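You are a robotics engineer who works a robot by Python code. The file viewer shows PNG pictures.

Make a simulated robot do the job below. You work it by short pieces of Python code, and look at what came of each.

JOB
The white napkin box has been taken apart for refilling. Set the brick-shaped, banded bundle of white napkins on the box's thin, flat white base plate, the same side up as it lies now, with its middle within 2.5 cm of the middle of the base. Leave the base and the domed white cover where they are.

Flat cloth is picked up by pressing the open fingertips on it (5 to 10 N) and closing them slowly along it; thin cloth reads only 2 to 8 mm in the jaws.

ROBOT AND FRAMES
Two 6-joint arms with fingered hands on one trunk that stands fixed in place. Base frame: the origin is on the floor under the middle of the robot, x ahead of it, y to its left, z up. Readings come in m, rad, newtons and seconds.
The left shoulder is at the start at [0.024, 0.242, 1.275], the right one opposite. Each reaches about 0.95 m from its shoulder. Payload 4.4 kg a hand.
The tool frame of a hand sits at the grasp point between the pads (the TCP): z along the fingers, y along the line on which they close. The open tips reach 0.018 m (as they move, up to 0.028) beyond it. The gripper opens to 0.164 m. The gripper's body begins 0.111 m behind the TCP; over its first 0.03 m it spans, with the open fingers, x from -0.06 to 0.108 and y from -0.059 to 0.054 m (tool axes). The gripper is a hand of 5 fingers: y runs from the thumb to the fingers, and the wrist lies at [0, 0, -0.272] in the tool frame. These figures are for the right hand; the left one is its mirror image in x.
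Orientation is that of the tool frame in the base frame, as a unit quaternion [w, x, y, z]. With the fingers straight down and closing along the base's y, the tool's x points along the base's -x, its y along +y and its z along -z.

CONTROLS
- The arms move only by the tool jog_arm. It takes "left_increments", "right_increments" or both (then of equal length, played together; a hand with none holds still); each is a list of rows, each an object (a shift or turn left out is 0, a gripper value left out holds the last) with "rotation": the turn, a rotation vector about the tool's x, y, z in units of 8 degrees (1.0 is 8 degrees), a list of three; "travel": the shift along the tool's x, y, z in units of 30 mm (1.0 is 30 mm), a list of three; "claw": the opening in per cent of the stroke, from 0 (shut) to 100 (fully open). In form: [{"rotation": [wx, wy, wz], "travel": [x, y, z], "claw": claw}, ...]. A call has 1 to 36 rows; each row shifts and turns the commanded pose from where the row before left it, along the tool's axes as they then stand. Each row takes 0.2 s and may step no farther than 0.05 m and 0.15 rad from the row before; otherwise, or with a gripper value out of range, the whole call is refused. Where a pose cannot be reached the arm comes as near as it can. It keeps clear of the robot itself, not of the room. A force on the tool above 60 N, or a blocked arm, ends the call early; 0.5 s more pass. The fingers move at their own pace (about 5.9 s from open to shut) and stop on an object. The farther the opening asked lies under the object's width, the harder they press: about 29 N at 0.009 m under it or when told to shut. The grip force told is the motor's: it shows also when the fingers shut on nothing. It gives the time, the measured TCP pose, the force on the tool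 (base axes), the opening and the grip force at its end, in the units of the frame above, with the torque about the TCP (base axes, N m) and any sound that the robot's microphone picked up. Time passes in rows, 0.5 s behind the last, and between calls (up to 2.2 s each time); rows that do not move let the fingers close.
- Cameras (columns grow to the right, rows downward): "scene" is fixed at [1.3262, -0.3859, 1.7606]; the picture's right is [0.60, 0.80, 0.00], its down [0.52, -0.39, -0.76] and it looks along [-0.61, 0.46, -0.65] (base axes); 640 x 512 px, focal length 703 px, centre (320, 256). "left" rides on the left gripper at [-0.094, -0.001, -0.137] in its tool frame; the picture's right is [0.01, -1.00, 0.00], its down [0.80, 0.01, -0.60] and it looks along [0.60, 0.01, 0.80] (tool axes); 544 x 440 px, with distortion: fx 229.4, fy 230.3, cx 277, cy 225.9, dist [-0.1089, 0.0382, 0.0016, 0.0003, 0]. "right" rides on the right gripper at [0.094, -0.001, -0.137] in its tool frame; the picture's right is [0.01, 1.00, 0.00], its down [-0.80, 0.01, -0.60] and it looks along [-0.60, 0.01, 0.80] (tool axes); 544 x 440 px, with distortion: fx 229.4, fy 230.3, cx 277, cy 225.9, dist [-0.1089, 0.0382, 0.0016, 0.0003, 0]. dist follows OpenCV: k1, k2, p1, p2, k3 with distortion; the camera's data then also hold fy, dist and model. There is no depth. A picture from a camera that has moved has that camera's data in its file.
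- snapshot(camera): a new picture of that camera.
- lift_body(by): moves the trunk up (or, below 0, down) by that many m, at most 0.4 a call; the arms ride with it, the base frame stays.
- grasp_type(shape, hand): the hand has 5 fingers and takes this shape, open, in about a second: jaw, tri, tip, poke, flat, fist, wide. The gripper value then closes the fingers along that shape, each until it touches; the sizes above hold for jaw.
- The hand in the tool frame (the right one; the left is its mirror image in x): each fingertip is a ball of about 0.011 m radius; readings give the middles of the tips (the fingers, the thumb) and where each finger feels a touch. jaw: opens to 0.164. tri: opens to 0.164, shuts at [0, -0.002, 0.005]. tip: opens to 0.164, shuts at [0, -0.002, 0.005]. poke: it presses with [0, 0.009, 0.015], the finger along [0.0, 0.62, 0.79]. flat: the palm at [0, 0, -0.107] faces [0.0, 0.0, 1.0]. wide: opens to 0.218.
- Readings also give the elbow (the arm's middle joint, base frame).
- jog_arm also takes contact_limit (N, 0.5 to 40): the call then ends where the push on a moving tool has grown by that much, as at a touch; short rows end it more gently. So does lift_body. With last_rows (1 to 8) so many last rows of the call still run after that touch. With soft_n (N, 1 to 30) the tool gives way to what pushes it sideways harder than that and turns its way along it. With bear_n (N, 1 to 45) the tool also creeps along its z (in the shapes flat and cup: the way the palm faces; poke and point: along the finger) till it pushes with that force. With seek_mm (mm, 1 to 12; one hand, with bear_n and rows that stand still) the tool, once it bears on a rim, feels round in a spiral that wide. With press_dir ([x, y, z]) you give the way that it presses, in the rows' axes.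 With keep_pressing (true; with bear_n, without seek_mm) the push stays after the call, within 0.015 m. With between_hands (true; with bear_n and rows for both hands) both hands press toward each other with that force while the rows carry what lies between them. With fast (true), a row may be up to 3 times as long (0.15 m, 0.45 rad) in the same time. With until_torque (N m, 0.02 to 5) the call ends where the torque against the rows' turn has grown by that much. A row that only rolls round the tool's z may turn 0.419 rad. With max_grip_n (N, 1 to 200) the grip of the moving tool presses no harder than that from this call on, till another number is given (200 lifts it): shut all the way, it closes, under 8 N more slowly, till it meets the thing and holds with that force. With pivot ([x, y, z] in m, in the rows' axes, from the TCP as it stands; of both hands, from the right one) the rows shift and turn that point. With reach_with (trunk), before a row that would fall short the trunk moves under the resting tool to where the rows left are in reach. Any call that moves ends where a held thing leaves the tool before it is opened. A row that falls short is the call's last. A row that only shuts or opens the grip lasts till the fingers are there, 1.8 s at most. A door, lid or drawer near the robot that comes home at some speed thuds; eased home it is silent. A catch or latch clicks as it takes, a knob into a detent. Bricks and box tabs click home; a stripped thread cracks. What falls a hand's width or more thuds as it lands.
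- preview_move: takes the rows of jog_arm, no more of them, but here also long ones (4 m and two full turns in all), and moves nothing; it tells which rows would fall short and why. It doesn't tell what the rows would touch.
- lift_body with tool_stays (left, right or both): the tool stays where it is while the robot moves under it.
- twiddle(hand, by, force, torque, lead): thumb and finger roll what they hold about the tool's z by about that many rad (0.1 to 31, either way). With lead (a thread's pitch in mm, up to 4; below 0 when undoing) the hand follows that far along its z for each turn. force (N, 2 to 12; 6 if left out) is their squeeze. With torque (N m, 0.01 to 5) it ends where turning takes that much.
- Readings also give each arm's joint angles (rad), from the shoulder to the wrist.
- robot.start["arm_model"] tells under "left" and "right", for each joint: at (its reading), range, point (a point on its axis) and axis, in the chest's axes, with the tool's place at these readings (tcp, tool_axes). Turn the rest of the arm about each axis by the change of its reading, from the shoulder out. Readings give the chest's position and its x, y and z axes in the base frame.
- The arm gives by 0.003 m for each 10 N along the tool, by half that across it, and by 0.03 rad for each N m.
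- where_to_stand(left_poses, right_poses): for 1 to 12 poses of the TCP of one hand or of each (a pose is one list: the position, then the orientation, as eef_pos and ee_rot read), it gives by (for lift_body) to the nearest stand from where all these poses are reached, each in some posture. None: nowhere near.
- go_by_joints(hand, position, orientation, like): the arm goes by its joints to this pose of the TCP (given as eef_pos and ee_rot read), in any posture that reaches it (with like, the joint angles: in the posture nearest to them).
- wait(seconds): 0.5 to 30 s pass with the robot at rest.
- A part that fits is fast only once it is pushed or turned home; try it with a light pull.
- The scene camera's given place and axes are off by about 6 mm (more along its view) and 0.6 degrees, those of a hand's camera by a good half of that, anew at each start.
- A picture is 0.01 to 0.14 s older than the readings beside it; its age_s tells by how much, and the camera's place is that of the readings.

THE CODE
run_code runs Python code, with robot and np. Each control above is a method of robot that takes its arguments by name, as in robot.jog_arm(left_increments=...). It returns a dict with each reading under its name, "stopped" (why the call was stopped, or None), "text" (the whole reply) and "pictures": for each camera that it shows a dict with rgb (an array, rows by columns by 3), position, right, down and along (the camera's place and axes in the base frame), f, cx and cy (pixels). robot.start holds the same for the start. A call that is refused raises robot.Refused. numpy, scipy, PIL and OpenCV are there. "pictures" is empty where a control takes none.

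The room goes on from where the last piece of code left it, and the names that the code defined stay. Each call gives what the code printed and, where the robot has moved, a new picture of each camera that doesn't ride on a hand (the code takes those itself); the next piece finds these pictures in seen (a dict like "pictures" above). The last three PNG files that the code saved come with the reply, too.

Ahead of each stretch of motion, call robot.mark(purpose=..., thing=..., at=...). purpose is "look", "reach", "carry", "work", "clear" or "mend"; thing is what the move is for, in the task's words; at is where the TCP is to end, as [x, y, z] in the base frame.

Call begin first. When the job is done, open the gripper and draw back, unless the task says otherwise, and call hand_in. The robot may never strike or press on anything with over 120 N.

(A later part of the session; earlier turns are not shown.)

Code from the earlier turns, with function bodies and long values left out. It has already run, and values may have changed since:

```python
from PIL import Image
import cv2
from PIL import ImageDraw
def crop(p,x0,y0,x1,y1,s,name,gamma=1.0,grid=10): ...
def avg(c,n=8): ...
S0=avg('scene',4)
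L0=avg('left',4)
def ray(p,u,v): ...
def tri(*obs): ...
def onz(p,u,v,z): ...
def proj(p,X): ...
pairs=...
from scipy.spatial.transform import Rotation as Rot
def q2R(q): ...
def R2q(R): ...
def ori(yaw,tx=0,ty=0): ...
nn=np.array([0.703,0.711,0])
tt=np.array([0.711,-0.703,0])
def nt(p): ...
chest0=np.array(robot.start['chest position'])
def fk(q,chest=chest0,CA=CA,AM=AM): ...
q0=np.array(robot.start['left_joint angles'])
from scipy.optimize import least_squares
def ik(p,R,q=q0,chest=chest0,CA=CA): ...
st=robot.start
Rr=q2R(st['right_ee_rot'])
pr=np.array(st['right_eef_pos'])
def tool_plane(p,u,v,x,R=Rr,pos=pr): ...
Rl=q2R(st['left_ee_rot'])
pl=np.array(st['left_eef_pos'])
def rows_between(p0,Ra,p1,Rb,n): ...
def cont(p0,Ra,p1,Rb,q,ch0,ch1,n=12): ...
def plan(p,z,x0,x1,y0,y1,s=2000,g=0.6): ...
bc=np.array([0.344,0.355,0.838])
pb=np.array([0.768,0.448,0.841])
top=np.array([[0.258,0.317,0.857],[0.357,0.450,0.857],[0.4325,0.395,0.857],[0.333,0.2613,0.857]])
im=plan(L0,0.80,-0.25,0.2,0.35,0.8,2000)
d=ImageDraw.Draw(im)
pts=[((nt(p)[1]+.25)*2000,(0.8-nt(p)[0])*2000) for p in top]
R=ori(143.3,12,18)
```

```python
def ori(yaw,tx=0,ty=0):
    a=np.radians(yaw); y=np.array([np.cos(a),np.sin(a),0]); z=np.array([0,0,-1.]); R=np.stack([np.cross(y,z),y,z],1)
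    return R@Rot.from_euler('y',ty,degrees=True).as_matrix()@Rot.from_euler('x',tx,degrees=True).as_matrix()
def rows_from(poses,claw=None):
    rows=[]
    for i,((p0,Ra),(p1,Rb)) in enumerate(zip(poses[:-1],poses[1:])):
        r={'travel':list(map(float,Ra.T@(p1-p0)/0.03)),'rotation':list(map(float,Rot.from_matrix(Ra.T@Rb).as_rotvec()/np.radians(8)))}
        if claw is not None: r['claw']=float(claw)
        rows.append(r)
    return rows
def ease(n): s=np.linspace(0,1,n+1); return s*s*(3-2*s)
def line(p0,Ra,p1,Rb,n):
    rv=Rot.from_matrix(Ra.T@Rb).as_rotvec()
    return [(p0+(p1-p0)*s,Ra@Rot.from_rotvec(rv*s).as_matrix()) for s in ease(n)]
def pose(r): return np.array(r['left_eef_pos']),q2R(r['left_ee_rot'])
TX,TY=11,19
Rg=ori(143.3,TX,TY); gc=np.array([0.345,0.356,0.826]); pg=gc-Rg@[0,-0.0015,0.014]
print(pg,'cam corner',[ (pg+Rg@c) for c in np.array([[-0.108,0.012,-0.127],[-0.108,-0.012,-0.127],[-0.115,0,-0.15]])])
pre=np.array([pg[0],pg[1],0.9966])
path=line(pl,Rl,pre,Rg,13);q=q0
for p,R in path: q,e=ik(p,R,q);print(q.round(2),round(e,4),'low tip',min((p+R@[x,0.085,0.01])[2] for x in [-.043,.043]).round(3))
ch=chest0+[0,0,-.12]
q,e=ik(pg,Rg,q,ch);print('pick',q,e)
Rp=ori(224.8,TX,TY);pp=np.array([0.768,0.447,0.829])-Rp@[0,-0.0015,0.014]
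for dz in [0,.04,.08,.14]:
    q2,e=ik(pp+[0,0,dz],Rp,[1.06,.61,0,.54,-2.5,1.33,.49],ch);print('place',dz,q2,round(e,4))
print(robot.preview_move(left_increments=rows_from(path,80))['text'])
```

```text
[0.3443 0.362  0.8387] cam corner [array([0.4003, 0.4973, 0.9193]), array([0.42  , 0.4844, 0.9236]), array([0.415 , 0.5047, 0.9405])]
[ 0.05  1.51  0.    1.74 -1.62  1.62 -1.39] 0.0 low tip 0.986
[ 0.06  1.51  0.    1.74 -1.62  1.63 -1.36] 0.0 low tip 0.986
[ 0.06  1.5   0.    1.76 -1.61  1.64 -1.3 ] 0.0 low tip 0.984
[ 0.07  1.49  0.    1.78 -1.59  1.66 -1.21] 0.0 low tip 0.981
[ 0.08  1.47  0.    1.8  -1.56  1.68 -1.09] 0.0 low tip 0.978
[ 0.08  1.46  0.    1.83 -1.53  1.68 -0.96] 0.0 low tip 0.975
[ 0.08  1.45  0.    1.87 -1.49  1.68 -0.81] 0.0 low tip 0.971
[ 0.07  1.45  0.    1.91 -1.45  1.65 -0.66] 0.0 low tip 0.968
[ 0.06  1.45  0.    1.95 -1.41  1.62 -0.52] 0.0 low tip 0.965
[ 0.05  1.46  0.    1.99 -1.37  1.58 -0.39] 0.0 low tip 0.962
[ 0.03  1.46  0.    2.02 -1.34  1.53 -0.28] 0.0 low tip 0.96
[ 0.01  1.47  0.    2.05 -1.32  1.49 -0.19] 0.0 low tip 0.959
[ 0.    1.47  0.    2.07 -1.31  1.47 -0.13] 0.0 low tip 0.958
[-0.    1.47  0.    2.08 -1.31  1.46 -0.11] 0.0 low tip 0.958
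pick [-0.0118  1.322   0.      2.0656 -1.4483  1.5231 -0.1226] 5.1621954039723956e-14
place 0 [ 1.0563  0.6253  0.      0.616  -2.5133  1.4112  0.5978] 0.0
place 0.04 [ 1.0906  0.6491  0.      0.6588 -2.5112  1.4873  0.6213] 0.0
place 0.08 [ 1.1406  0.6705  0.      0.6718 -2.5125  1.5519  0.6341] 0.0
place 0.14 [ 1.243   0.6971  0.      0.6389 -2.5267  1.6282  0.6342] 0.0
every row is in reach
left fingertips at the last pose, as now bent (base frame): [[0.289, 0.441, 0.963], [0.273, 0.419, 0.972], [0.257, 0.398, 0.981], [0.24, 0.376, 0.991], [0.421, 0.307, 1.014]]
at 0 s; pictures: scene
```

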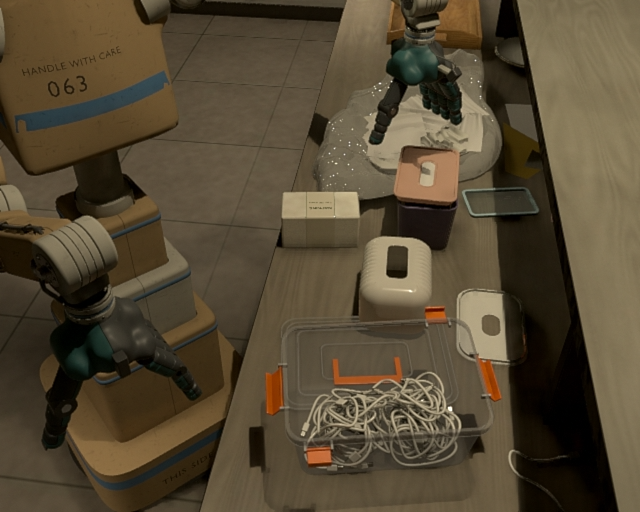

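```python
robot.mark(purpose="reach",thing="banded bundle of white napkins",at=list(map(float,pg)))
r=robot.jog_arm(left_increments=rows_from(path,80));print(r['text'])
L1=avg('left',3);S1=avg('scene',3)
def overlay(p,polys,name,s=2,g=0.7):
    a=(255*(p['rgb']/255.)**g).astype(np.uint8);im=Image.fromarray(a);im=im.resize((im.width*s,im.height*s),Image.BICUBIC);d=ImageDraw.Draw(im)
    for P_,col in polys:
        P_=np.array(P_);Q=np.concatenate([np.linspace(P_[i],P_[(i+1)%len(P_)],8) for i in range(len(P_))])
        d.line([tuple((u+.5)*s) for u in proj(p,Q)],fill=col)
    im.save(name)
overlay(L1,[(top,'red'),(top-[0,0,.082],'blue')],'a.png')
```

```text
time_s: 3.8
left_eef_pos: [0.342, 0.3609, 0.9994]
left_ee_rot: [-0.105, -0.456, 0.87, -0.157]
left_wrist_force: [-0.6, 0.3, 0.7]
left_moment: [0.04, 0.03, 0.01]
left_grip_width: 0.1313
left_grasp_force: 0.0
left_shape: jaw
left_fingertips: [[-0.0427, 0.0766, 0.0067], [-0.014, 0.0767, 0.0078], [0.0146, 0.077, 0.0069], [0.0428, 0.0769, 0.0064], [0.0001, -0.0803, 0.0032]]
left_joint angles: [-0.049, 1.573, 0.0, 2.114, -1.251, 1.365, -0.122]
left_elbow: [0.0481, 0.5986, 1.271]
right_eef_pos: [0.6615, -0.2407, 0.9607]
right_ee_rot: [-0.001, 0.0, 1.0, -0.002]
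right_wrist_force: [0.0, -0.5, -0.2]
right_moment: [0.0, 0.0, 0.01]
right_grip_width: 0.164
right_grasp_force: 0.1
right_shape: jaw
right_fingertips: [[0.0434, 0.0931, 0.0072], [0.0142, 0.0927, 0.0069], [-0.0139, 0.0926, 0.0068], [-0.0432, 0.0937, 0.007], [-0.0001, -0.0959, 0.0042]]
right_joint angles: [0.991, 0.284, 0.0, 1.08, 0.325, -2.028, -1.405]
right_elbow: [0.3533, -0.2836, 1.117]
left joints allow a turn about the tool's z of: [2.793, -3.142]
trunk travel left (down, up): [-0.527, 0.215]
chest position: [0.0116, 0.0031, 1.2726]
chest axes: [[0.9998, -0.0001, -0.0198], [0.0, 1.0, -0.0021], [0.0198, 0.0021, 0.9998]]
at 4 s; pictures: scene, a.png
```

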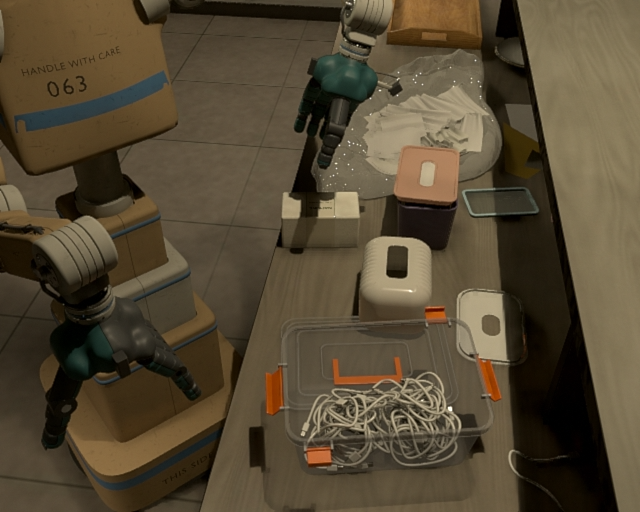

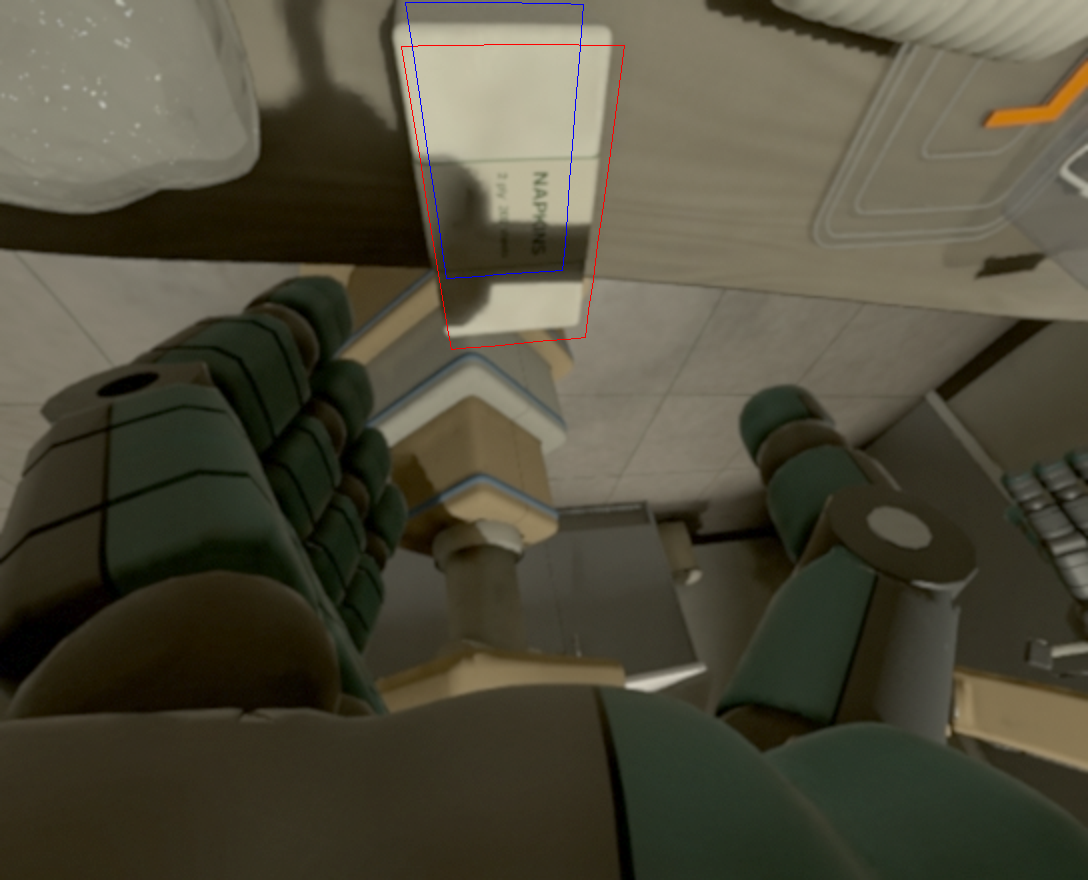

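```python
crop(L1,180,0,330,180,6,'a.png',0.7)
o1={'nr':(306.5,12),'fr':(196,12),'nl':(289.5,162),'b1':(299.5,78),'b3':(207,80),'txt':(269.5,107)}
for k,c in o1.items():
    a,b=pairs[k]; print(k,'L0L1',*tri((L0,*b),(L1,*c)),'S,L1',*tri((S0,*a),(L1,*c)),'all',*tri((S0,*a),(L0,*b),(L1,*c)))
p1,R1=pose(r);print(proj(S1,p1+np.array(r['left_fingertips'])@R1.T),proj(L1,p1+np.array(r['left_fingertips'])@R1.T))
crop(S1,280,40,420,180,7,'b.png',0.6)
```

```text
nr L0L1 [0.4338 0.4019 0.8593] [0.0035, 0.0035] S,L1 [0.43   0.4001 0.8526] [0.0033, 0.0033] all [0.4324 0.3983 0.8544] [0.0036, 0.0035, 0.0045]
fr L0L1 [0.3634 0.4552 0.8658] [0.0034, 0.0034] S,L1 [0.3561 0.4537 0.856 ] [0.0039, 0.0039] all [0.3592 0.4517 0.858 ] [0.0045, 0.0038, 0.0048]
nl L0L1 [0.3379 0.2721 0.8588] [0.003, 0.003] S,L1 [0.331  0.2652 0.851 ] [0.004, 0.004] all [0.3333 0.2639 0.8524] [0.0044, 0.003, 0.0045]
b1 L0L1 [0.403  0.3591 0.8588] [0.0033, 0.0033] S,L1 [0.3983 0.3565 0.8529] [0.0036, 0.0036] all [0.4007 0.3549 0.8545] [0.0041, 0.0034, 0.0044]
b3 L0L1 [0.3345 0.4173 0.8684] [0.003, 0.003] S,L1 [0.3241 0.4126 0.8537] [0.0042, 0.0042] all [0.3271 0.4107 0.856 ] [0.0047, 0.0035, 0.0051]
txt L0L1 [0.3622 0.3546 0.8611] [0.0032, 0.0032] S,L1 [0.3556 0.3512 0.8554] [0.0043, 0.0043] all [0.3585 0.3498 0.8566] [0.0053, 0.0038, 0.0046]
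[[336.8155 141.9662]
 [324.0457 138.6978]
 [311.5111 134.5325]
 [298.9996 130.6217]
 [324.0431 163.4977]] [[159.863  158.5016]
 [171.8572 195.9078]
 [180.9576 227.9719]
 [189.3716 254.2183]
 [385.118  213.5123]]
at 4 s; pictures: a.png, b.png
```

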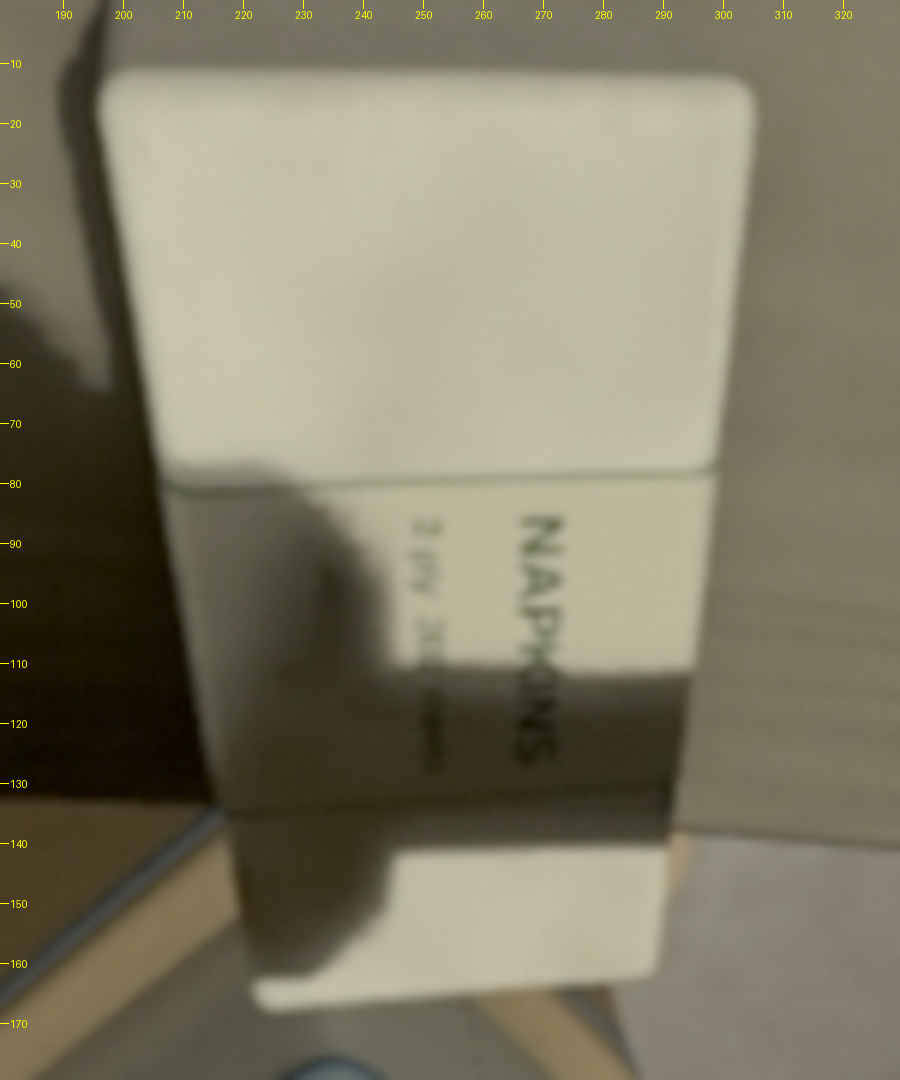

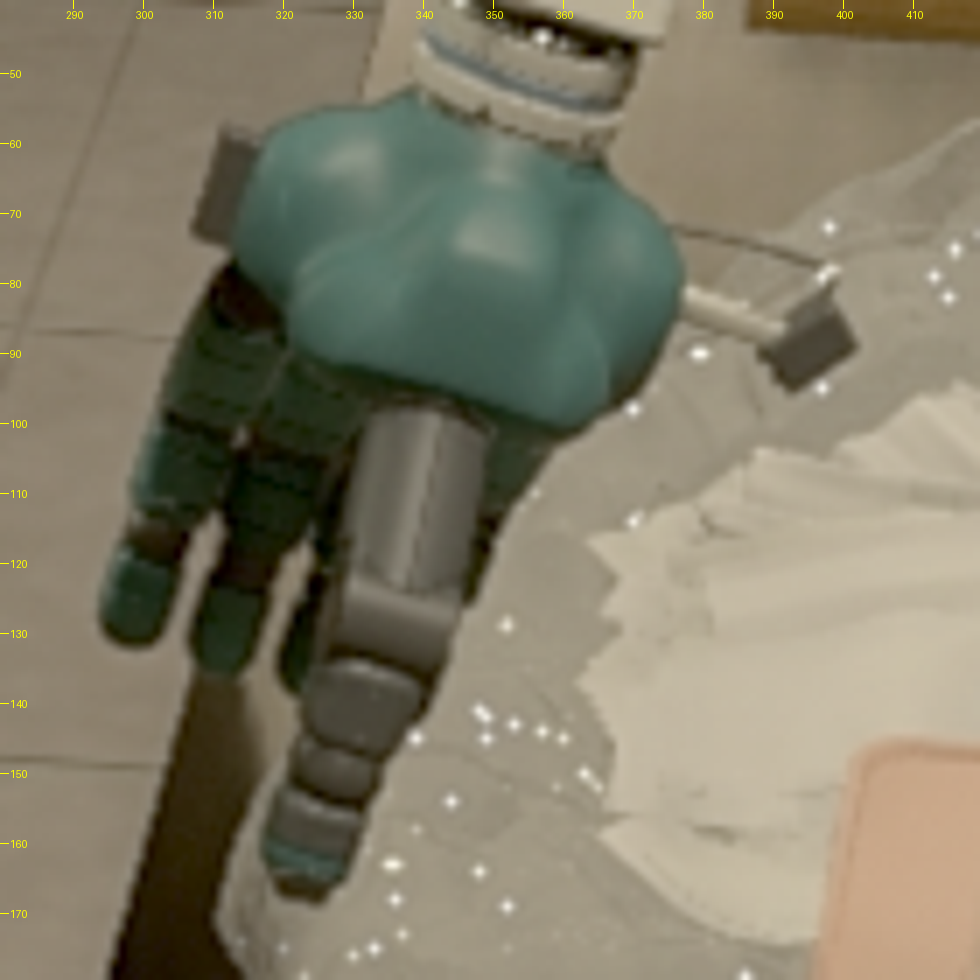

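```python
def corr(p,x):
    B=np.stack([p['right'],p['down'],p['along']],1);q=dict(p);q['position']=p['position']+B@x[:3];B=B@Rot.from_rotvec(x[3:6]).as_matrix()
    q['right'],q['down'],q['along']=B.T;return q
views={'S':S0,'L0':L0,'L1':L1}
obs={k:{'S':a,'L0':b} for k,(a,b) in pairs.items()}
for k,c in o1.items(): obs[k]['L1']=c
obs['b2']['L1']=(292.5,129.5)
obs['N']={'S':(331,207.5),'L0':(428,163.5),'L1':(270,85.5)}
obs['Sx']={'S':(308.7,207.5),'L0':(446,182),'L1':(268,127.5)}
obs['fl']={'S':(282.5,191.5),'L1':(222,168.5)}
obs['slot']={'S':(427,173.5),'L0':(279,92)}
obs['ph1']={'S':(472,215),'L0':(187,41)};obs['ph2']={'S':(526,188),'L0':(49,41)};obs['yel']={'S':(528,178.5),'L0':(38,72)}
obs['hend']={'S':(334.5,358.5),'L1':(494,60)}
known=[((454,119.5),(pl+Rl@st['left_fingertips'][0])),((445,114.5),(pl+Rl@st['left_fingertips'][1])),((435.5,109.5),(pl+Rl@st['left_fingertips'][2])),((374.5,139),(pl+Rl@st['left_fingertips'][4])),
((298.5,127.3),p1+R1@r['left_fingertips'][3]),((311,131.7),p1+R1@r['left_fingertips'][2]),((194,392.5),pr+Rr@st['right_fingertips'][3]),((52,440),pr+Rr@st['right_fingertips'][4])]
def BA():
    keys=list(obs);X0=np.array([tri(*[(views[v],*uv) for v,uv in obs[k].items()])[0] for k in keys])
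    def f(x):
        V={v:corr(p,x[:6] if v[0]=='S' else x[6:12]) for v,p in views.items()};X=x[12:].reshape(-1,3)
        res=[x[:3]/[.004,.004,.007],x[3:6]/.007,x[6:9]/[.002,.002,.004],x[9:12]/.004]
        for k,P_ in zip(keys,X):
            for v,uv in obs[k].items(): res.append((proj(V[v],P_)[0]-uv)/(0.7 if v[0]=='S' else 1.2))
        for uv,P_ in known: res.append((proj(V['S'],P_)[0]-uv)/2.0)
        return np.concatenate(res)
    s=least_squares(f,np.r_[np.zeros(12),X0.ravel()],loss='soft_l1',x_scale=0.01)
    return s.x[:6],s.x[6:12],dict(zip(keys,s.x[12:].reshape(-1,3))),s
xs,xl,PT,s=BA();print(xs,xl,np.sqrt(np.mean(s.fun**2)))
for k,v in PT.items(): print(k,v)
print('centre',np.mean([PT[k] for k in ['nr','fr','nl','fl']],0))
```

```text
[ 0.0011  0.0002  0.0033 -0.004  -0.0012  0.0089] [-0.0001  0.0012  0.0065 -0.0017 -0.0063  0.0005] 0.3991072922131337
nr [0.4287 0.3961 0.846 ]
fr [0.3546 0.4509 0.8487]
nl [0.3288 0.2632 0.8468]
nrb [0.4275 0.3949 0.7643]
b1 [0.3967 0.353  0.8473]
b2 [0.3597 0.3048 0.8479]
b3 [0.3227 0.4096 0.8483]
txt [0.3542 0.3483 0.85  ]
N [0.368  0.3669 0.8506]
Sx [0.339  0.3288 0.8503]
fl [0.2543 0.3194 0.8491]
slot [0.4544 0.5617 0.903 ]
ph1 [0.5034 0.6783 0.7658]
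ph2 [0.5072 0.8593 0.7649]
yel [0.4757 0.9061 0.7555]
hend [0.653  0.153  0.7698]
centre [0.3416 0.3574 0.8477]
at 4 s; pictures: none, as the robot has not moved
```

```python
r1=r
r=robot.lift_body(by=-0.12);print(r['text'])
L2=avg('left',3);S2=avg('scene',3)
top=np.array([PT[k] for k in ['fl','fr','nr','nl']])
overlay(corr(L2,xl),[(top,'red'),(top-[0,0,.082],'blue')],'a.png')
crop(S2,270,90,440,260,6,'b.png',0.6)
```

```text
time_s: 5.9
left_eef_pos: [0.3428, 0.359, 0.8789]
left_ee_rot: [-0.105, -0.456, 0.87, -0.157]
left_wrist_force: [0.3, 0.2, -0.4]
left_moment: [-0.02, 0.0, 0.0]
left_grip_width: 0.1313
left_grasp_force: 0.1
left_shape: jaw
left_fingertips: [[-0.0427, 0.0766, 0.0067], [-0.014, 0.0767, 0.0078], [0.0146, 0.077, 0.0069], [0.0428, 0.0769, 0.0064], [0.0001, -0.0803, 0.0032]]
left_joint angles: [-0.147, 1.784, 0.0, 2.131, -1.114, 1.154, -0.209]
left_elbow: [0.0583, 0.5893, 1.2225]
right_eef_pos: [0.661, -0.2414, 0.8192]
right_ee_rot: [-0.017, -0.001, 1.0, 0.0]
right_wrist_force: [0.3, -0.1, 0.4]
right_moment: [0.0, -0.01, 0.02]
right_grip_width: 0.164
right_grasp_force: 0.1
right_shape: jaw
right_fingertips: [[0.0434, 0.0931, 0.0072], [0.0142, 0.0927, 0.0069], [-0.0139, 0.0926, 0.0068], [-0.0432, 0.0937, 0.007], [-0.0001, -0.0959, 0.0042]]
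right_joint angles: [0.998, 0.288, 0.0, 1.082, 0.328, -2.028, -1.403]
right_elbow: [0.3568, -0.2841, 0.9843]
trunk travel left (down, up): [-0.407, 0.335]
chest position: [0.0198, 0.0021, 1.1528]
chest axes: [[0.9983, -0.0001, -0.0584], [0.0, 1.0, -0.0019], [0.0584, 0.0019, 0.9983]]
at 6 s; pictures: scene, a.png, b.png
```

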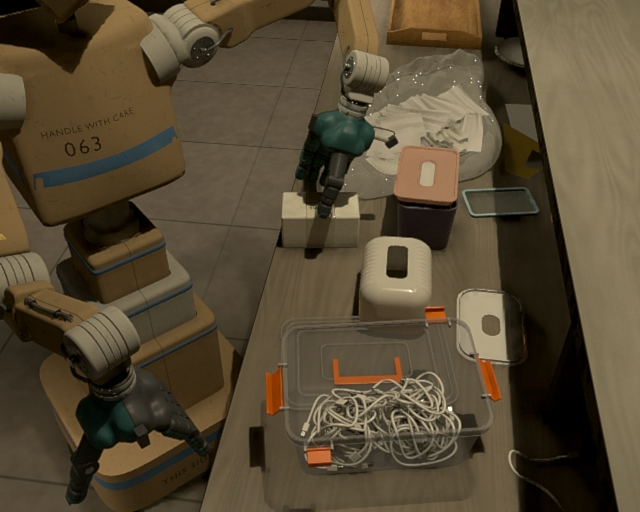

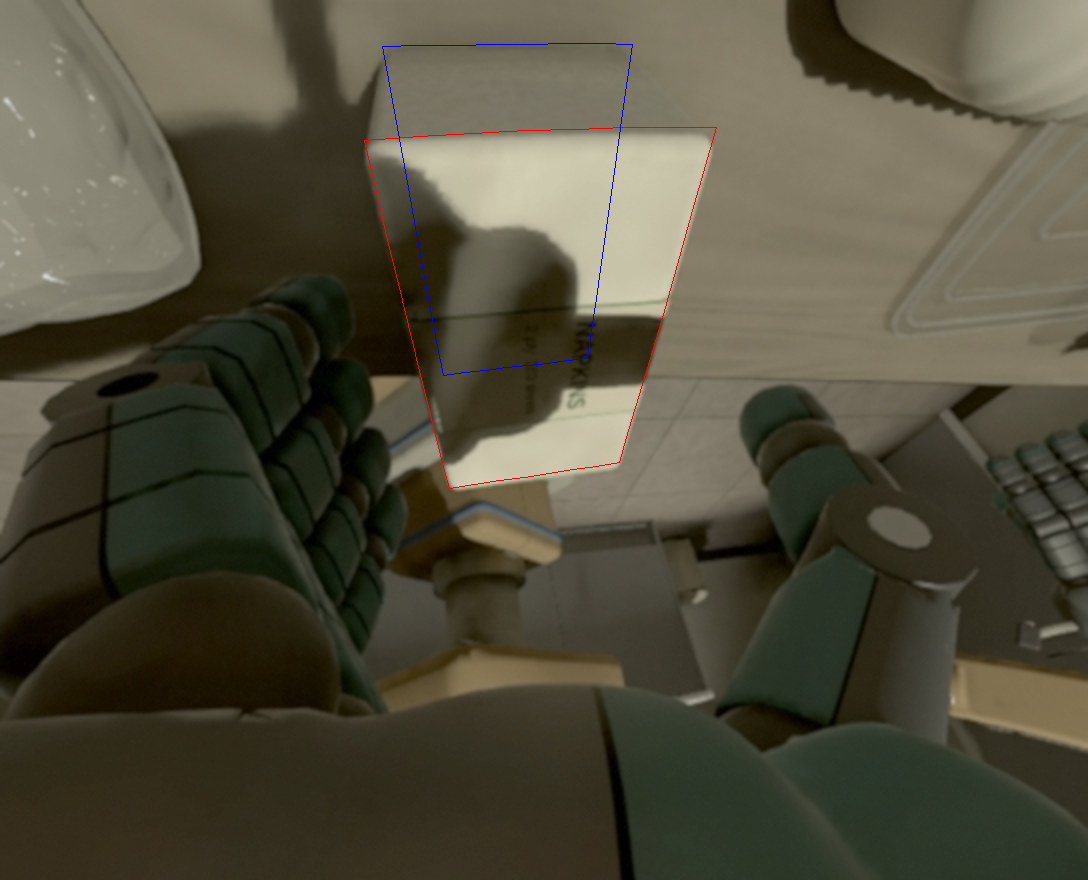

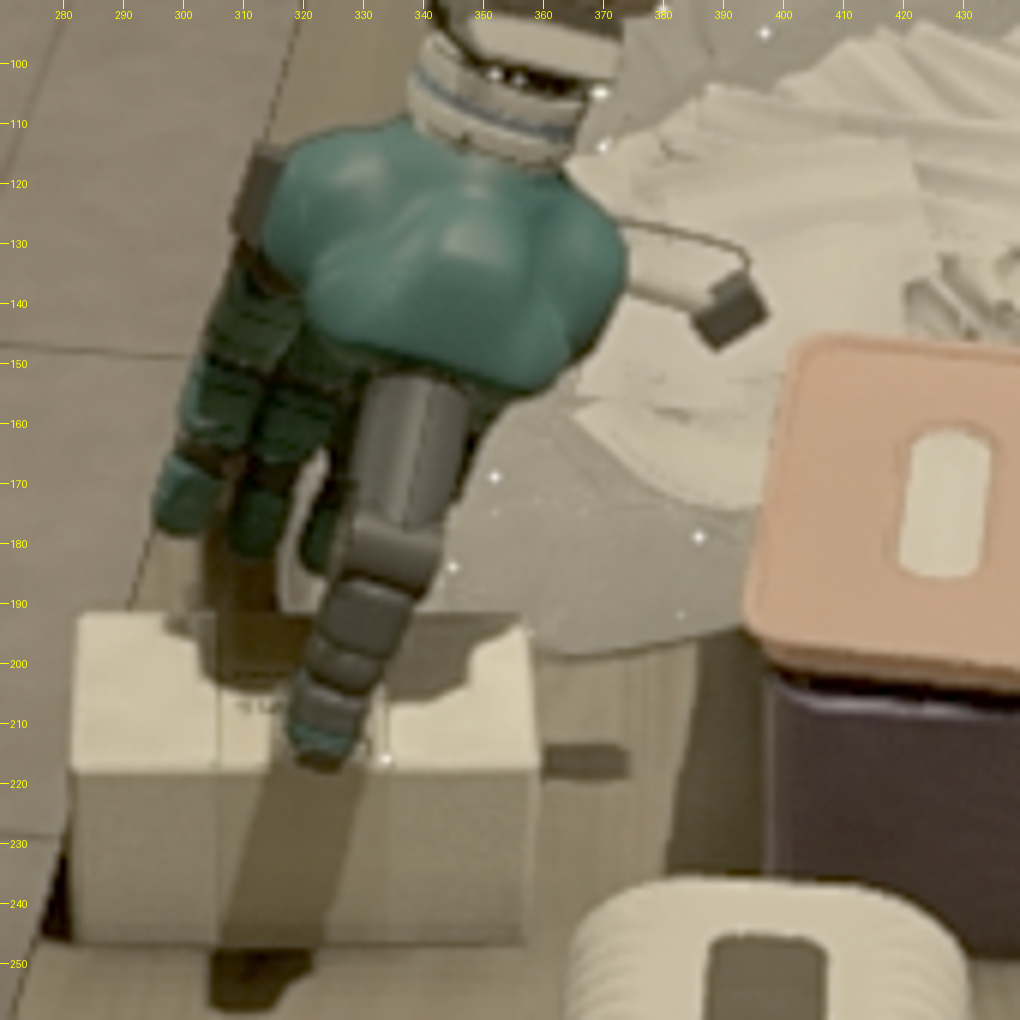

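```python
r2=r;p2,R2=pose(r)
views['L2']=L2
for k,c in {'nr':(357,65),'fr':(183,70.5),'nl':(310.5,232),'fl':(225,245.5),'b1':(333.5,150),'b3':(204.5,160)}.items(): obs[k]['L2']=c
known+=[((299.7,174.3),p2+R2@r['left_fingertips'][3]),((311.7,178),p2+R2@r['left_fingertips'][2])]
xs,xl,PT,s=BA();print(xs,xl,np.sqrt(np.mean(s.fun**2)))
top=np.array([PT[k] for k in ['fl','fr','nr','nl']]);ct=top.mean(0);print(top,ct,PT['nrb'])
assert abs(ct[2]-0.848)<0.005 and np.linalg.norm(ct[:2]-[0.3416,0.3574])<0.005
gc=ct-[0,0,0.031];pg=gc-Rg@[0,-0.0015,0.005];print(pg)
robot.mark(purpose="reach",thing="banded bundle of white napkins",at=list(map(float,pg)))
r=robot.jog_arm(left_increments=rows_from(line(p2,R2,pg,Rg,7)),contact_limit=5);print(r['text'])
if not r['stopped']:
    L3=avg('left',2);r3=r
    r=robot.jog_arm(left_increments=[{'claw':0},{}],max_grip_n=14);print(r['text'])
L4=avg('left',3);S4=avg('scene',3)
overlay(corr(L4,xl),[(top,'red'),(top-[0,0,.082],'blue')],'a.png')
crop(S4,270,90,440,260,6,'b.png',0.6)
```

```text
[ 0.0022  0.0005  0.0041 -0.0037 -0.0022  0.0102] [-0.0001 -0.0001  0.0063 -0.0068 -0.0038  0.0001] 0.5084265638422473
[[0.2551 0.3186 0.8507]
 [0.3552 0.4503 0.8489]
 [0.4286 0.3957 0.8459]
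 [0.3297 0.2625 0.848 ]] [0.3421 0.3568 0.8484] [0.4272 0.3943 0.7644]
[0.3411 0.3594 0.8217]
time_s: 8.8
left_eef_pos: [0.3402, 0.3617, 0.8227]
left_ee_rot: [-0.106, -0.451, 0.871, -0.162]
left_wrist_force: [0.1, 0.5, 0.1]
left_moment: [0.01, 0.01, 0.03]
left_grip_width: 0.1313
left_grasp_force: 0.0
left_shape: jaw
left_fingertips: [[-0.0427, 0.0766, 0.0067], [-0.014, 0.0767, 0.0078], [0.0146, 0.077, 0.0069], [0.0428, 0.0769, 0.0064], [0.0001, -0.0803, 0.0032]]
left_joint angles: [-0.101, 1.436, 0.0, 2.115, -1.401, 1.36, -0.155]
left_elbow: [0.0465, 0.5919, 1.1027]
right_eef_pos: [0.6613, -0.2412, 0.8182]
right_ee_rot: [-0.017, -0.001, 1.0, -0.001]
right_wrist_force: [-0.1, -0.6, -0.6]
right_moment: [0.01, -0.01, 0.0]
right_grip_width: 0.164
right_grasp_force: 0.0
right_shape: jaw
right_fingertips: [[0.0434, 0.0931, 0.0072], [0.0142, 0.0927, 0.0069], [-0.0139, 0.0926, 0.0068], [-0.0432, 0.0937, 0.007], [-0.0001, -0.0959, 0.0042]]
right_joint angles: [0.995, 0.286, 0.0, 1.082, 0.328, -2.026, -1.405]
right_elbow: [0.3553, -0.2827, 0.9855]
left joints allow a turn about the tool's z of: [2.793, -3.142]
trunk travel left (down, up): [-0.407, 0.335]
chest position: [0.0198, 0.0024, 1.1527]
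chest axes: [[0.9983, -0.0001, -0.0584], [0.0, 1.0, -0.0021], [0.0584, 0.0021, 0.9983]]
time_s: 12.7
left_eef_pos: [0.3406, 0.3604, 0.823]
left_ee_rot: [-0.106, -0.451, 0.872, -0.159]
left_wrist_force: [-1.1, -0.3, 0.5]
left_mean force: [-0.06, 0.18, 0.08]
left_moment: [0.1, 0.09, -0.02]
left_grip_width: 0.0912
left_grasp_force: 14.3
left_shape: jaw
left_fingertips: [[-0.0424, 0.0533, 0.0077], [-0.0142, 0.0532, 0.0071], [0.0144, 0.0538, 0.0071], [0.0433, 0.0539, 0.0071], [0.0002, -0.064, 0.0031]]
left_touch: [[-0.0432, 0.0451, 0.0076], [-0.014, 0.045, 0.0079], [0.0143, 0.0449, 0.0088], [0.0431, 0.0439, 0.0096], [-0.0007, -0.0526, -0.0043]]
left_joint angles: [-0.089, 1.422, 0.0, 2.114, -1.41, 1.377, -0.148]
left_elbow: [0.0448, 0.5941, 1.1024]
right_eef_pos: [0.6612, -0.2412, 0.8182]
right_ee_rot: [-0.017, -0.001, 1.0, -0.001]
right_wrist_force: [-0.6, 0.1, -0.3]
right_mean force: [0.04, 0.0, 0.09]
right_moment: [0.0, -0.01, -0.02]
right_grip_width: 0.164
right_grasp_force: 0.2
right_shape: jaw
right_fingertips: [[0.0434, 0.0931, 0.0072], [0.0142, 0.0927, 0.0069], [-0.0139, 0.0926, 0.0068], [-0.0432, 0.0937, 0.007], [-0.0001, -0.0959, 0.0042]]
right_joint angles: [0.995, 0.286, 0.0, 1.082, 0.328, -2.026, -1.405]
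right_elbow: [0.3553, -0.2827, 0.9855]
left joints allow a turn about the tool's z of: [2.793, -3.142]
trunk travel left (down, up): [-0.407, 0.335]
chest position: [0.0196, 0.0023, 1.1527]
chest axes: [[0.9983, -0.0001, -0.0583], [0.0, 1.0, -0.0021], [0.0583, 0.0021, 0.9983]]
at 13 s; pictures: scene, a.png, b.png
```

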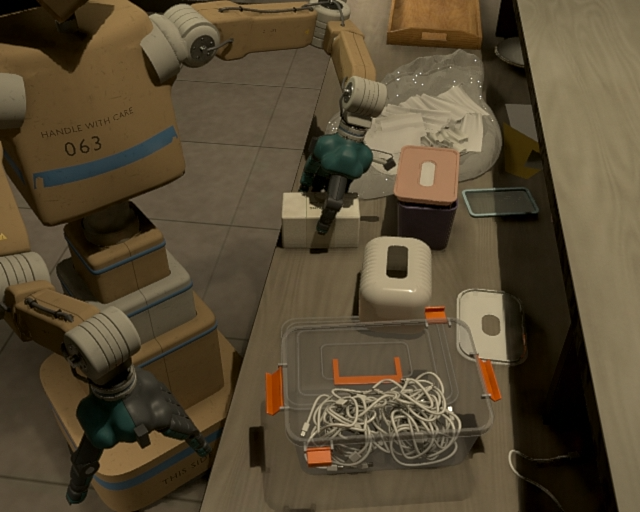

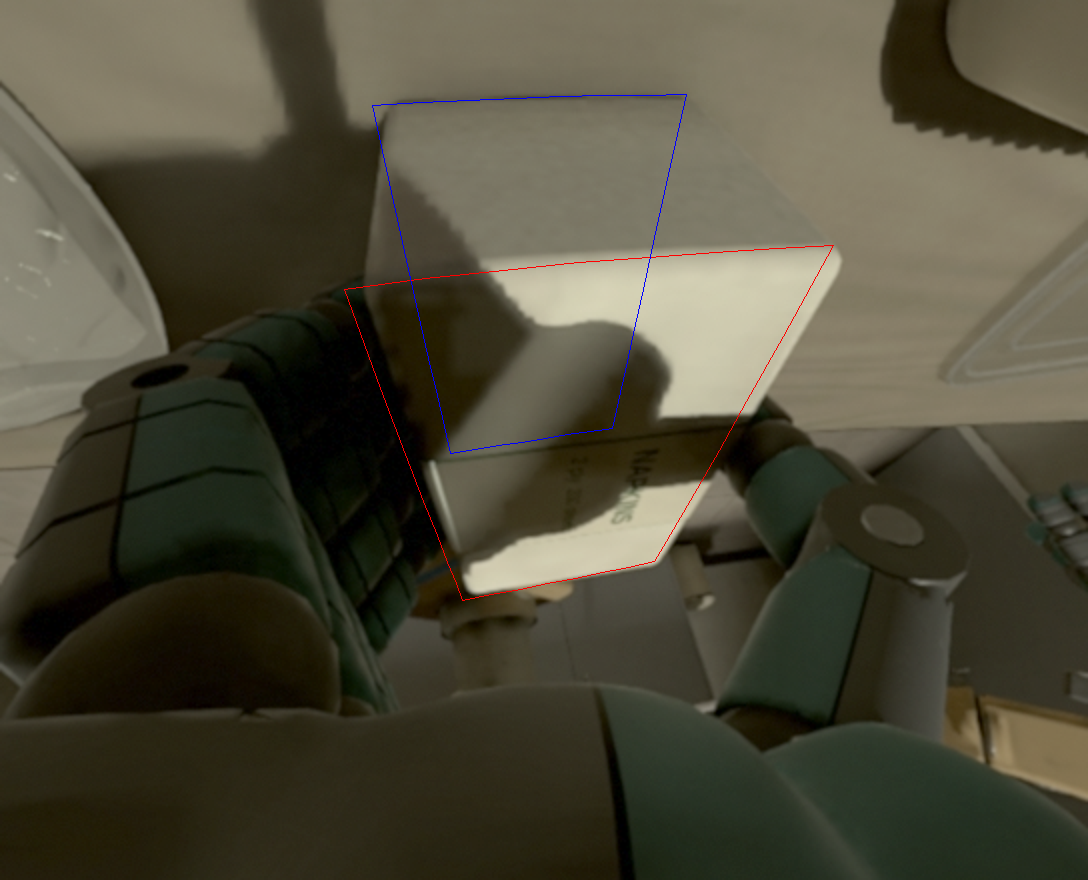

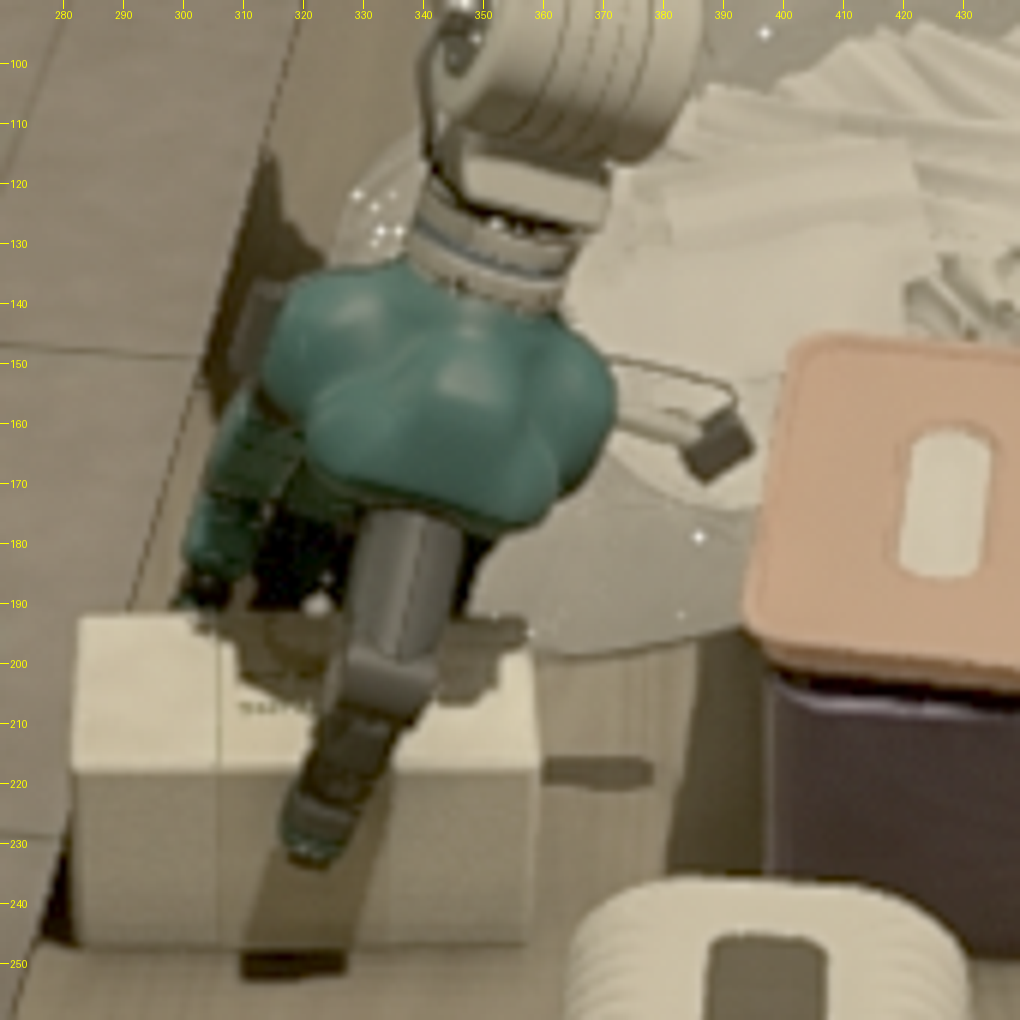

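```python
r4=r;p4,R4=pose(r)
Sc=corr(S0,xs);zt=0.765
print('base',nt(onz(Sc,490.5,324.7,zt+.002)),onz(Sc,490.5,324.7,zt+.002))
def remap_pt(n,t,z0,z1): u,v=proj(S0,n*nn+t*tt+[0,0,z0])[0];return onz(Sc,u,v,z1)
for n_,t_ in [(.794,.17),(.7915,.29),(.924,.17),(.923,.29),(.858,.131),(.858,.333)]: print(nt(remap_pt(n_,t_,.779,zt+.004)))
print('cover',nt(onz(Sc,396.5,261,.872)),nt(onz(Sc,431,275,.84)),nt(onz(Sc,359,290,.84)),nt(onz(Sc,400,335,zt)))
print('pink',nt(onz(Sc,394,195,.905)),nt(onz(Sc,456,201,.905)))
print('clear',[nt(onz(Sc,*q,z)) for z in (.91,.95) for q in [(283,326),(465,320),(444,306),(425,306)]])
print('shadow',[nt(onz(Sc,*q,zt)) for q in [(492,175),(500,280),(509,375)]])
for z in [1.0,1.05,1.1,1.15]: print('shelf edge',z,[nt(onz(Sc,*q,z)) for q in [(517,0),(566,256),(617,510)]])
ch=np.array(r['chest position']);CA2=np.array(r['chest axes']).T
from scipy.interpolate import CubicSpline
def W(n,t,z): return n*nn+t*tt+np.array([0,0,z])
def Rz(d): return Rot.from_euler('z',d,degrees=True).as_matrix()
def spl(pts,yaws,Rbase,n):
    pts=np.array(pts);d=np.r_[0,np.cumsum(np.linalg.norm(np.diff(pts,axis=0),axis=1))];d/=d[-1]
    from scipy.interpolate import PchipInterpolator as PI
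    f=PI(d,pts);g=PI(d,yaws);return [(f(s),Rz(float(g(s)))@Rbase) for s in ease(n)]
a=np.radians(53.1);ex=np.array([np.cos(a),np.sin(a),0]);ey=np.array([-np.sin(a),np.cos(a),0])
cb=ct-[0,0,.0415]-0.002*ey
bund=np.array([cb+ex*i+ey*j+[0,0,k] for i in np.linspace(-.083,.083,9) for j in np.linspace(-.046,.046,5) for k in (-.0415,0,.0415)])
bt=(bund-p4)@R4; cbt=R4.T@(cb-p4)
hand=np.array([[x,y,z] for x in(-.055,0,.055) for y,z in[(.066,.018),(.08,-.06),(.054,-.12),(-.059,-.12),(-.055,-.16)]]+[[0,-.078,.01],[0,-.084,-.055],[-.11,0,-.13]])
obst={'cover':([.6,.08,0],[.74,.29,.875]),'pink':([.65,-.19,0],[.79,.03,.91]),'clear':([.47,.36,0],[.83,.63,.95]),'shelf':([.905,-1,1.01],[1.3,1,1.11]),'bag':([.43,-.6,0],[.9,-.13,.87])}
def clear(p,R):
    X=np.r_[bt,hand]@R.T+p;X=np.stack([X@nn,X@tt,X[:,2]],1)
    return {k:round(float(np.linalg.norm(np.maximum(0,np.maximum(np.array(a)-X,X-np.array(b))),axis=1).min()),3) for k,(a,b) in obst.items()}
n4=nt(p4);print(n4,cbt)
path=spl([p4,W(n4[0]-.003,n4[1]+.008,.865),W(.50,.10,.935),W(.58,.19,.968),W(.68,.212,.968),W(.785,.22,.955)],[0,0,25,58,77,81.3],R4,24)
q=np.array(r['left_joint angles'])
for p,R in path: q,e=ik(p,R,q,ch,CA2);print(nt(p).round(3),q.round(2),round(e,3),clear(p,R))
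rows=rows_from(path);print(max(np.linalg.norm(x['travel']) for x in rows)*.03,max(np.linalg.norm(x['rotation']) for x in rows)*.1396)
print(robot.preview_move(left_increments=rows)['text'])
```

```text
base [0.8568 0.2327 0.767 ] [0.768  0.4457 0.767 ]
[0.7923 0.1716 0.769 ]
[0.7893 0.291  0.769 ]
[0.9221 0.1734 0.769 ]
[0.9206 0.2927 0.769 ]
[0.8564 0.1337 0.769 ]
[0.8556 0.3347 0.769 ]
cover [0.667  0.1877 0.872 ] [0.7354 0.1842 0.84  ] [0.6007 0.2427 0.84  ] [0.6845 0.2788 0.765 ]
pink [0.652  0.0188 0.905 ] [0.7785 0.0251 0.905 ]
clear [array([0.4877, 0.4179, 0.91  ]), array([0.7869, 0.3681, 0.91  ]), array([0.7523, 0.3389, 0.91  ]), array([0.7203, 0.3428, 0.91  ]), array([0.4958, 0.4553, 0.95  ]), array([0.7809, 0.4079, 0.95  ]), array([0.748 , 0.3801, 0.95  ]), array([0.7174, 0.3837, 0.95  ])]
shadow [array([ 0.8886, -0.2902,  0.765 ]), array([0.8836, 0.0989, 0.765 ]), array([0.8835, 0.3534, 0.765 ])]
shelf edge 1.0 [array([ 0.9538, -0.8366,  1.    ]), array([0.9417, 0.2904, 1.    ]), array([0.9396, 0.7452, 1.    ])]
shelf edge 1.05 [array([ 0.9344, -0.7015,  1.05  ]), array([0.9231, 0.3511, 1.05  ]), array([0.9211, 0.776 , 1.05  ])]
shelf edge 1.1 [array([ 0.915 , -0.5663,  1.1   ]), array([0.9045, 0.4119, 1.1   ]), array([0.9026, 0.8067, 1.1   ])]
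shelf edge 1.15 [array([ 0.8956, -0.4312,  1.15  ]), array([0.8859, 0.4727, 1.15  ]), array([0.8842, 0.8375, 1.15  ])]
[ 0.4957 -0.0112  0.823 ] [-0.0035 -0.0023  0.0166]
[ 0.496 -0.011  0.823] [-0.05  1.36  0.    2.08 -1.44  1.45 -0.15] 0.0 {'cover': 0.054, 'pink': 0.013, 'clear': 0.294, 'shelf': 0.287, 'bag': 0.021}
[ 0.496 -0.011  0.826] [-0.05  1.37  0.    2.08 -1.43  1.44 -0.15] 0.0 {'cover': 0.054, 'pink': 0.013, 'clear': 0.293, 'shelf': 0.286, 'bag': 0.021}
[ 0.495 -0.01   0.834] [-0.05  1.4   0.    2.09 -1.4   1.43 -0.14] 0.0 {'cover': 0.053, 'pink': 0.016, 'clear': 0.293, 'shelf': 0.284, 'bag': 0.022}
[ 0.494 -0.008  0.846] [-0.04  1.45  0.    2.1  -1.36  1.41 -0.13] 0.0 {'cover': 0.052, 'pink': 0.025, 'clear': 0.291, 'shelf': 0.281, 'bag': 0.024}
[ 0.493 -0.005  0.86 ] [-0.02  1.49  0.    2.11 -1.32  1.4  -0.12] 0.0 {'cover': 0.049, 'pink': 0.038, 'clear': 0.287, 'shelf': 0.278, 'bag': 0.031}
[0.491 0.002 0.875] [ 0.01  1.51  0.    2.12 -1.3   1.4  -0.09] 0.0 {'cover': 0.044, 'pink': 0.052, 'clear': 0.28, 'shelf': 0.278, 'bag': 0.044}
[0.489 0.018 0.89 ] [ 0.08  1.47  0.    2.14 -1.31  1.45  0.02] 0.0 {'cover': 0.035, 'pink': 0.068, 'clear': 0.266, 'shelf': 0.28, 'bag': 0.063}
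[0.488 0.041 0.905] [ 0.18  1.39  0.    2.15 -1.36  1.53  0.19] 0.0 {'cover': 0.024, 'pink': 0.078, 'clear': 0.244, 'shelf': 0.285, 'bag': 0.088}
[0.489 0.068 0.919] [ 0.29  1.27  0.    2.16 -1.43  1.62  0.4 ] 0.0 {'cover': 0.016, 'pink': 0.082, 'clear': 0.215, 'shelf': 0.291, 'bag': 0.115}
[0.496 0.094 0.932] [ 0.39  1.17  0.    2.16 -1.51  1.71  0.58] 0.0 {'cover': 0.008, 'pink': 0.084, 'clear': 0.18, 'shelf': 0.296, 'bag': 0.141}
[0.511 0.113 0.943] [ 0.46  1.09  0.    2.13 -1.58  1.78  0.71] 0.0 {'cover': 0.01, 'pink': 0.081, 'clear': 0.154, 'shelf': 0.294, 'bag': 0.162}
[0.53  0.136 0.954] [ 0.55  1.    0.    2.09 -1.68  1.86  0.85] 0.0 {'cover': 0.021, 'pink': 0.079, 'clear': 0.127, 'shelf': 0.284, 'bag': 0.181}
[0.551 0.16  0.963] [ 0.63  0.91  0.    2.03 -1.81  1.94  0.96] 0.0 {'cover': 0.03, 'pink': 0.082, 'clear': 0.101, 'shelf': 0.266, 'bag': 0.203}
[0.573 0.183 0.968] [ 0.69  0.82  0.    1.97 -1.95  2.    1.04] 0.0 {'cover': 0.035, 'pink': 0.09, 'clear': 0.078, 'shelf': 0.25, 'bag': 0.226}
[0.595 0.2   0.968] [ 0.73  0.77  0.    1.91 -2.06  2.01  1.09] 0.004 {'cover': 0.035, 'pink': 0.098, 'clear': 0.063, 'shelf': 0.235, 'bag': 0.243}
[0.624 0.207 0.968] [ 0.76  0.74  0.    1.83 -2.15  2.01  1.12] 0.002 {'cover': 0.035, 'pink': 0.097, 'clear': 0.059, 'shelf': 0.206, 'bag': 0.252}
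[0.655 0.21  0.968] [ 0.8   0.73  0.    1.74 -2.22  2.    1.12] 0.0 {'cover': 0.035, 'pink': 0.097, 'clear': 0.059, 'shelf': 0.176, 'bag': 0.257}
[0.683 0.212 0.968] [ 0.83  0.73  0.    1.65 -2.26  1.97  1.1 ] 0.0 {'cover': 0.035, 'pink': 0.098, 'clear': 0.058, 'shelf': 0.149, 'bag': 0.261}
[0.707 0.216 0.967] [ 0.86  0.73  0.    1.55 -2.3   1.94  1.06] 0.0 {'cover': 0.034, 'pink': 0.102, 'clear': 0.057, 'shelf': 0.125, 'bag': 0.265}
[0.729 0.218 0.964] [ 0.89  0.73  0.    1.47 -2.33  1.9   1.02] 0.0 {'cover': 0.032, 'pink': 0.105, 'clear': 0.055, 'shelf': 0.103, 'bag': 0.268}
[0.748 0.219 0.962] [ 0.91  0.73  0.    1.39 -2.35  1.87  0.98] 0.0 {'cover': 0.029, 'pink': 0.107, 'clear': 0.055, 'shelf': 0.085, 'bag': 0.268}
[0.763 0.22  0.959] [ 0.94  0.73  0.    1.32 -2.37  1.84  0.94] 0.0 {'cover': 0.026, 'pink': 0.108, 'clear': 0.054, 'shelf': 0.069, 'bag': 0.267}
[0.775 0.22  0.957] [ 0.96  0.73  0.    1.26 -2.38  1.82  0.91] 0.0 {'cover': 0.024, 'pink': 0.108, 'clear': 0.054, 'shelf': 0.058, 'bag': 0.266}
[0.782 0.22  0.955] [ 0.97  0.73  0.    1.23 -2.39  1.81  0.89] 0.0 {'cover': 0.023, 'pink': 0.108, 'clear': 0.054, 'shelf': 0.05, 'bag': 0.265}
[0.785 0.22  0.955] [ 0.97  0.73  0.    1.22 -2.39  1.8   0.88] 0.0 {'cover': 0.023, 'pink': 0.108, 'clear': 0.054, 'shelf': 0.048, 'bag': 0.265}
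0.03347791817530493 0.1544356830627107
every row is in reach
left fingertips at the last pose, as now bent (base frame): [[0.645, 0.394, 0.925], [0.665, 0.375, 0.935], [0.683, 0.356, 0.944], [0.702, 0.336, 0.954], [0.749, 0.451, 0.965]]
at 13 s; pictures: scene
```

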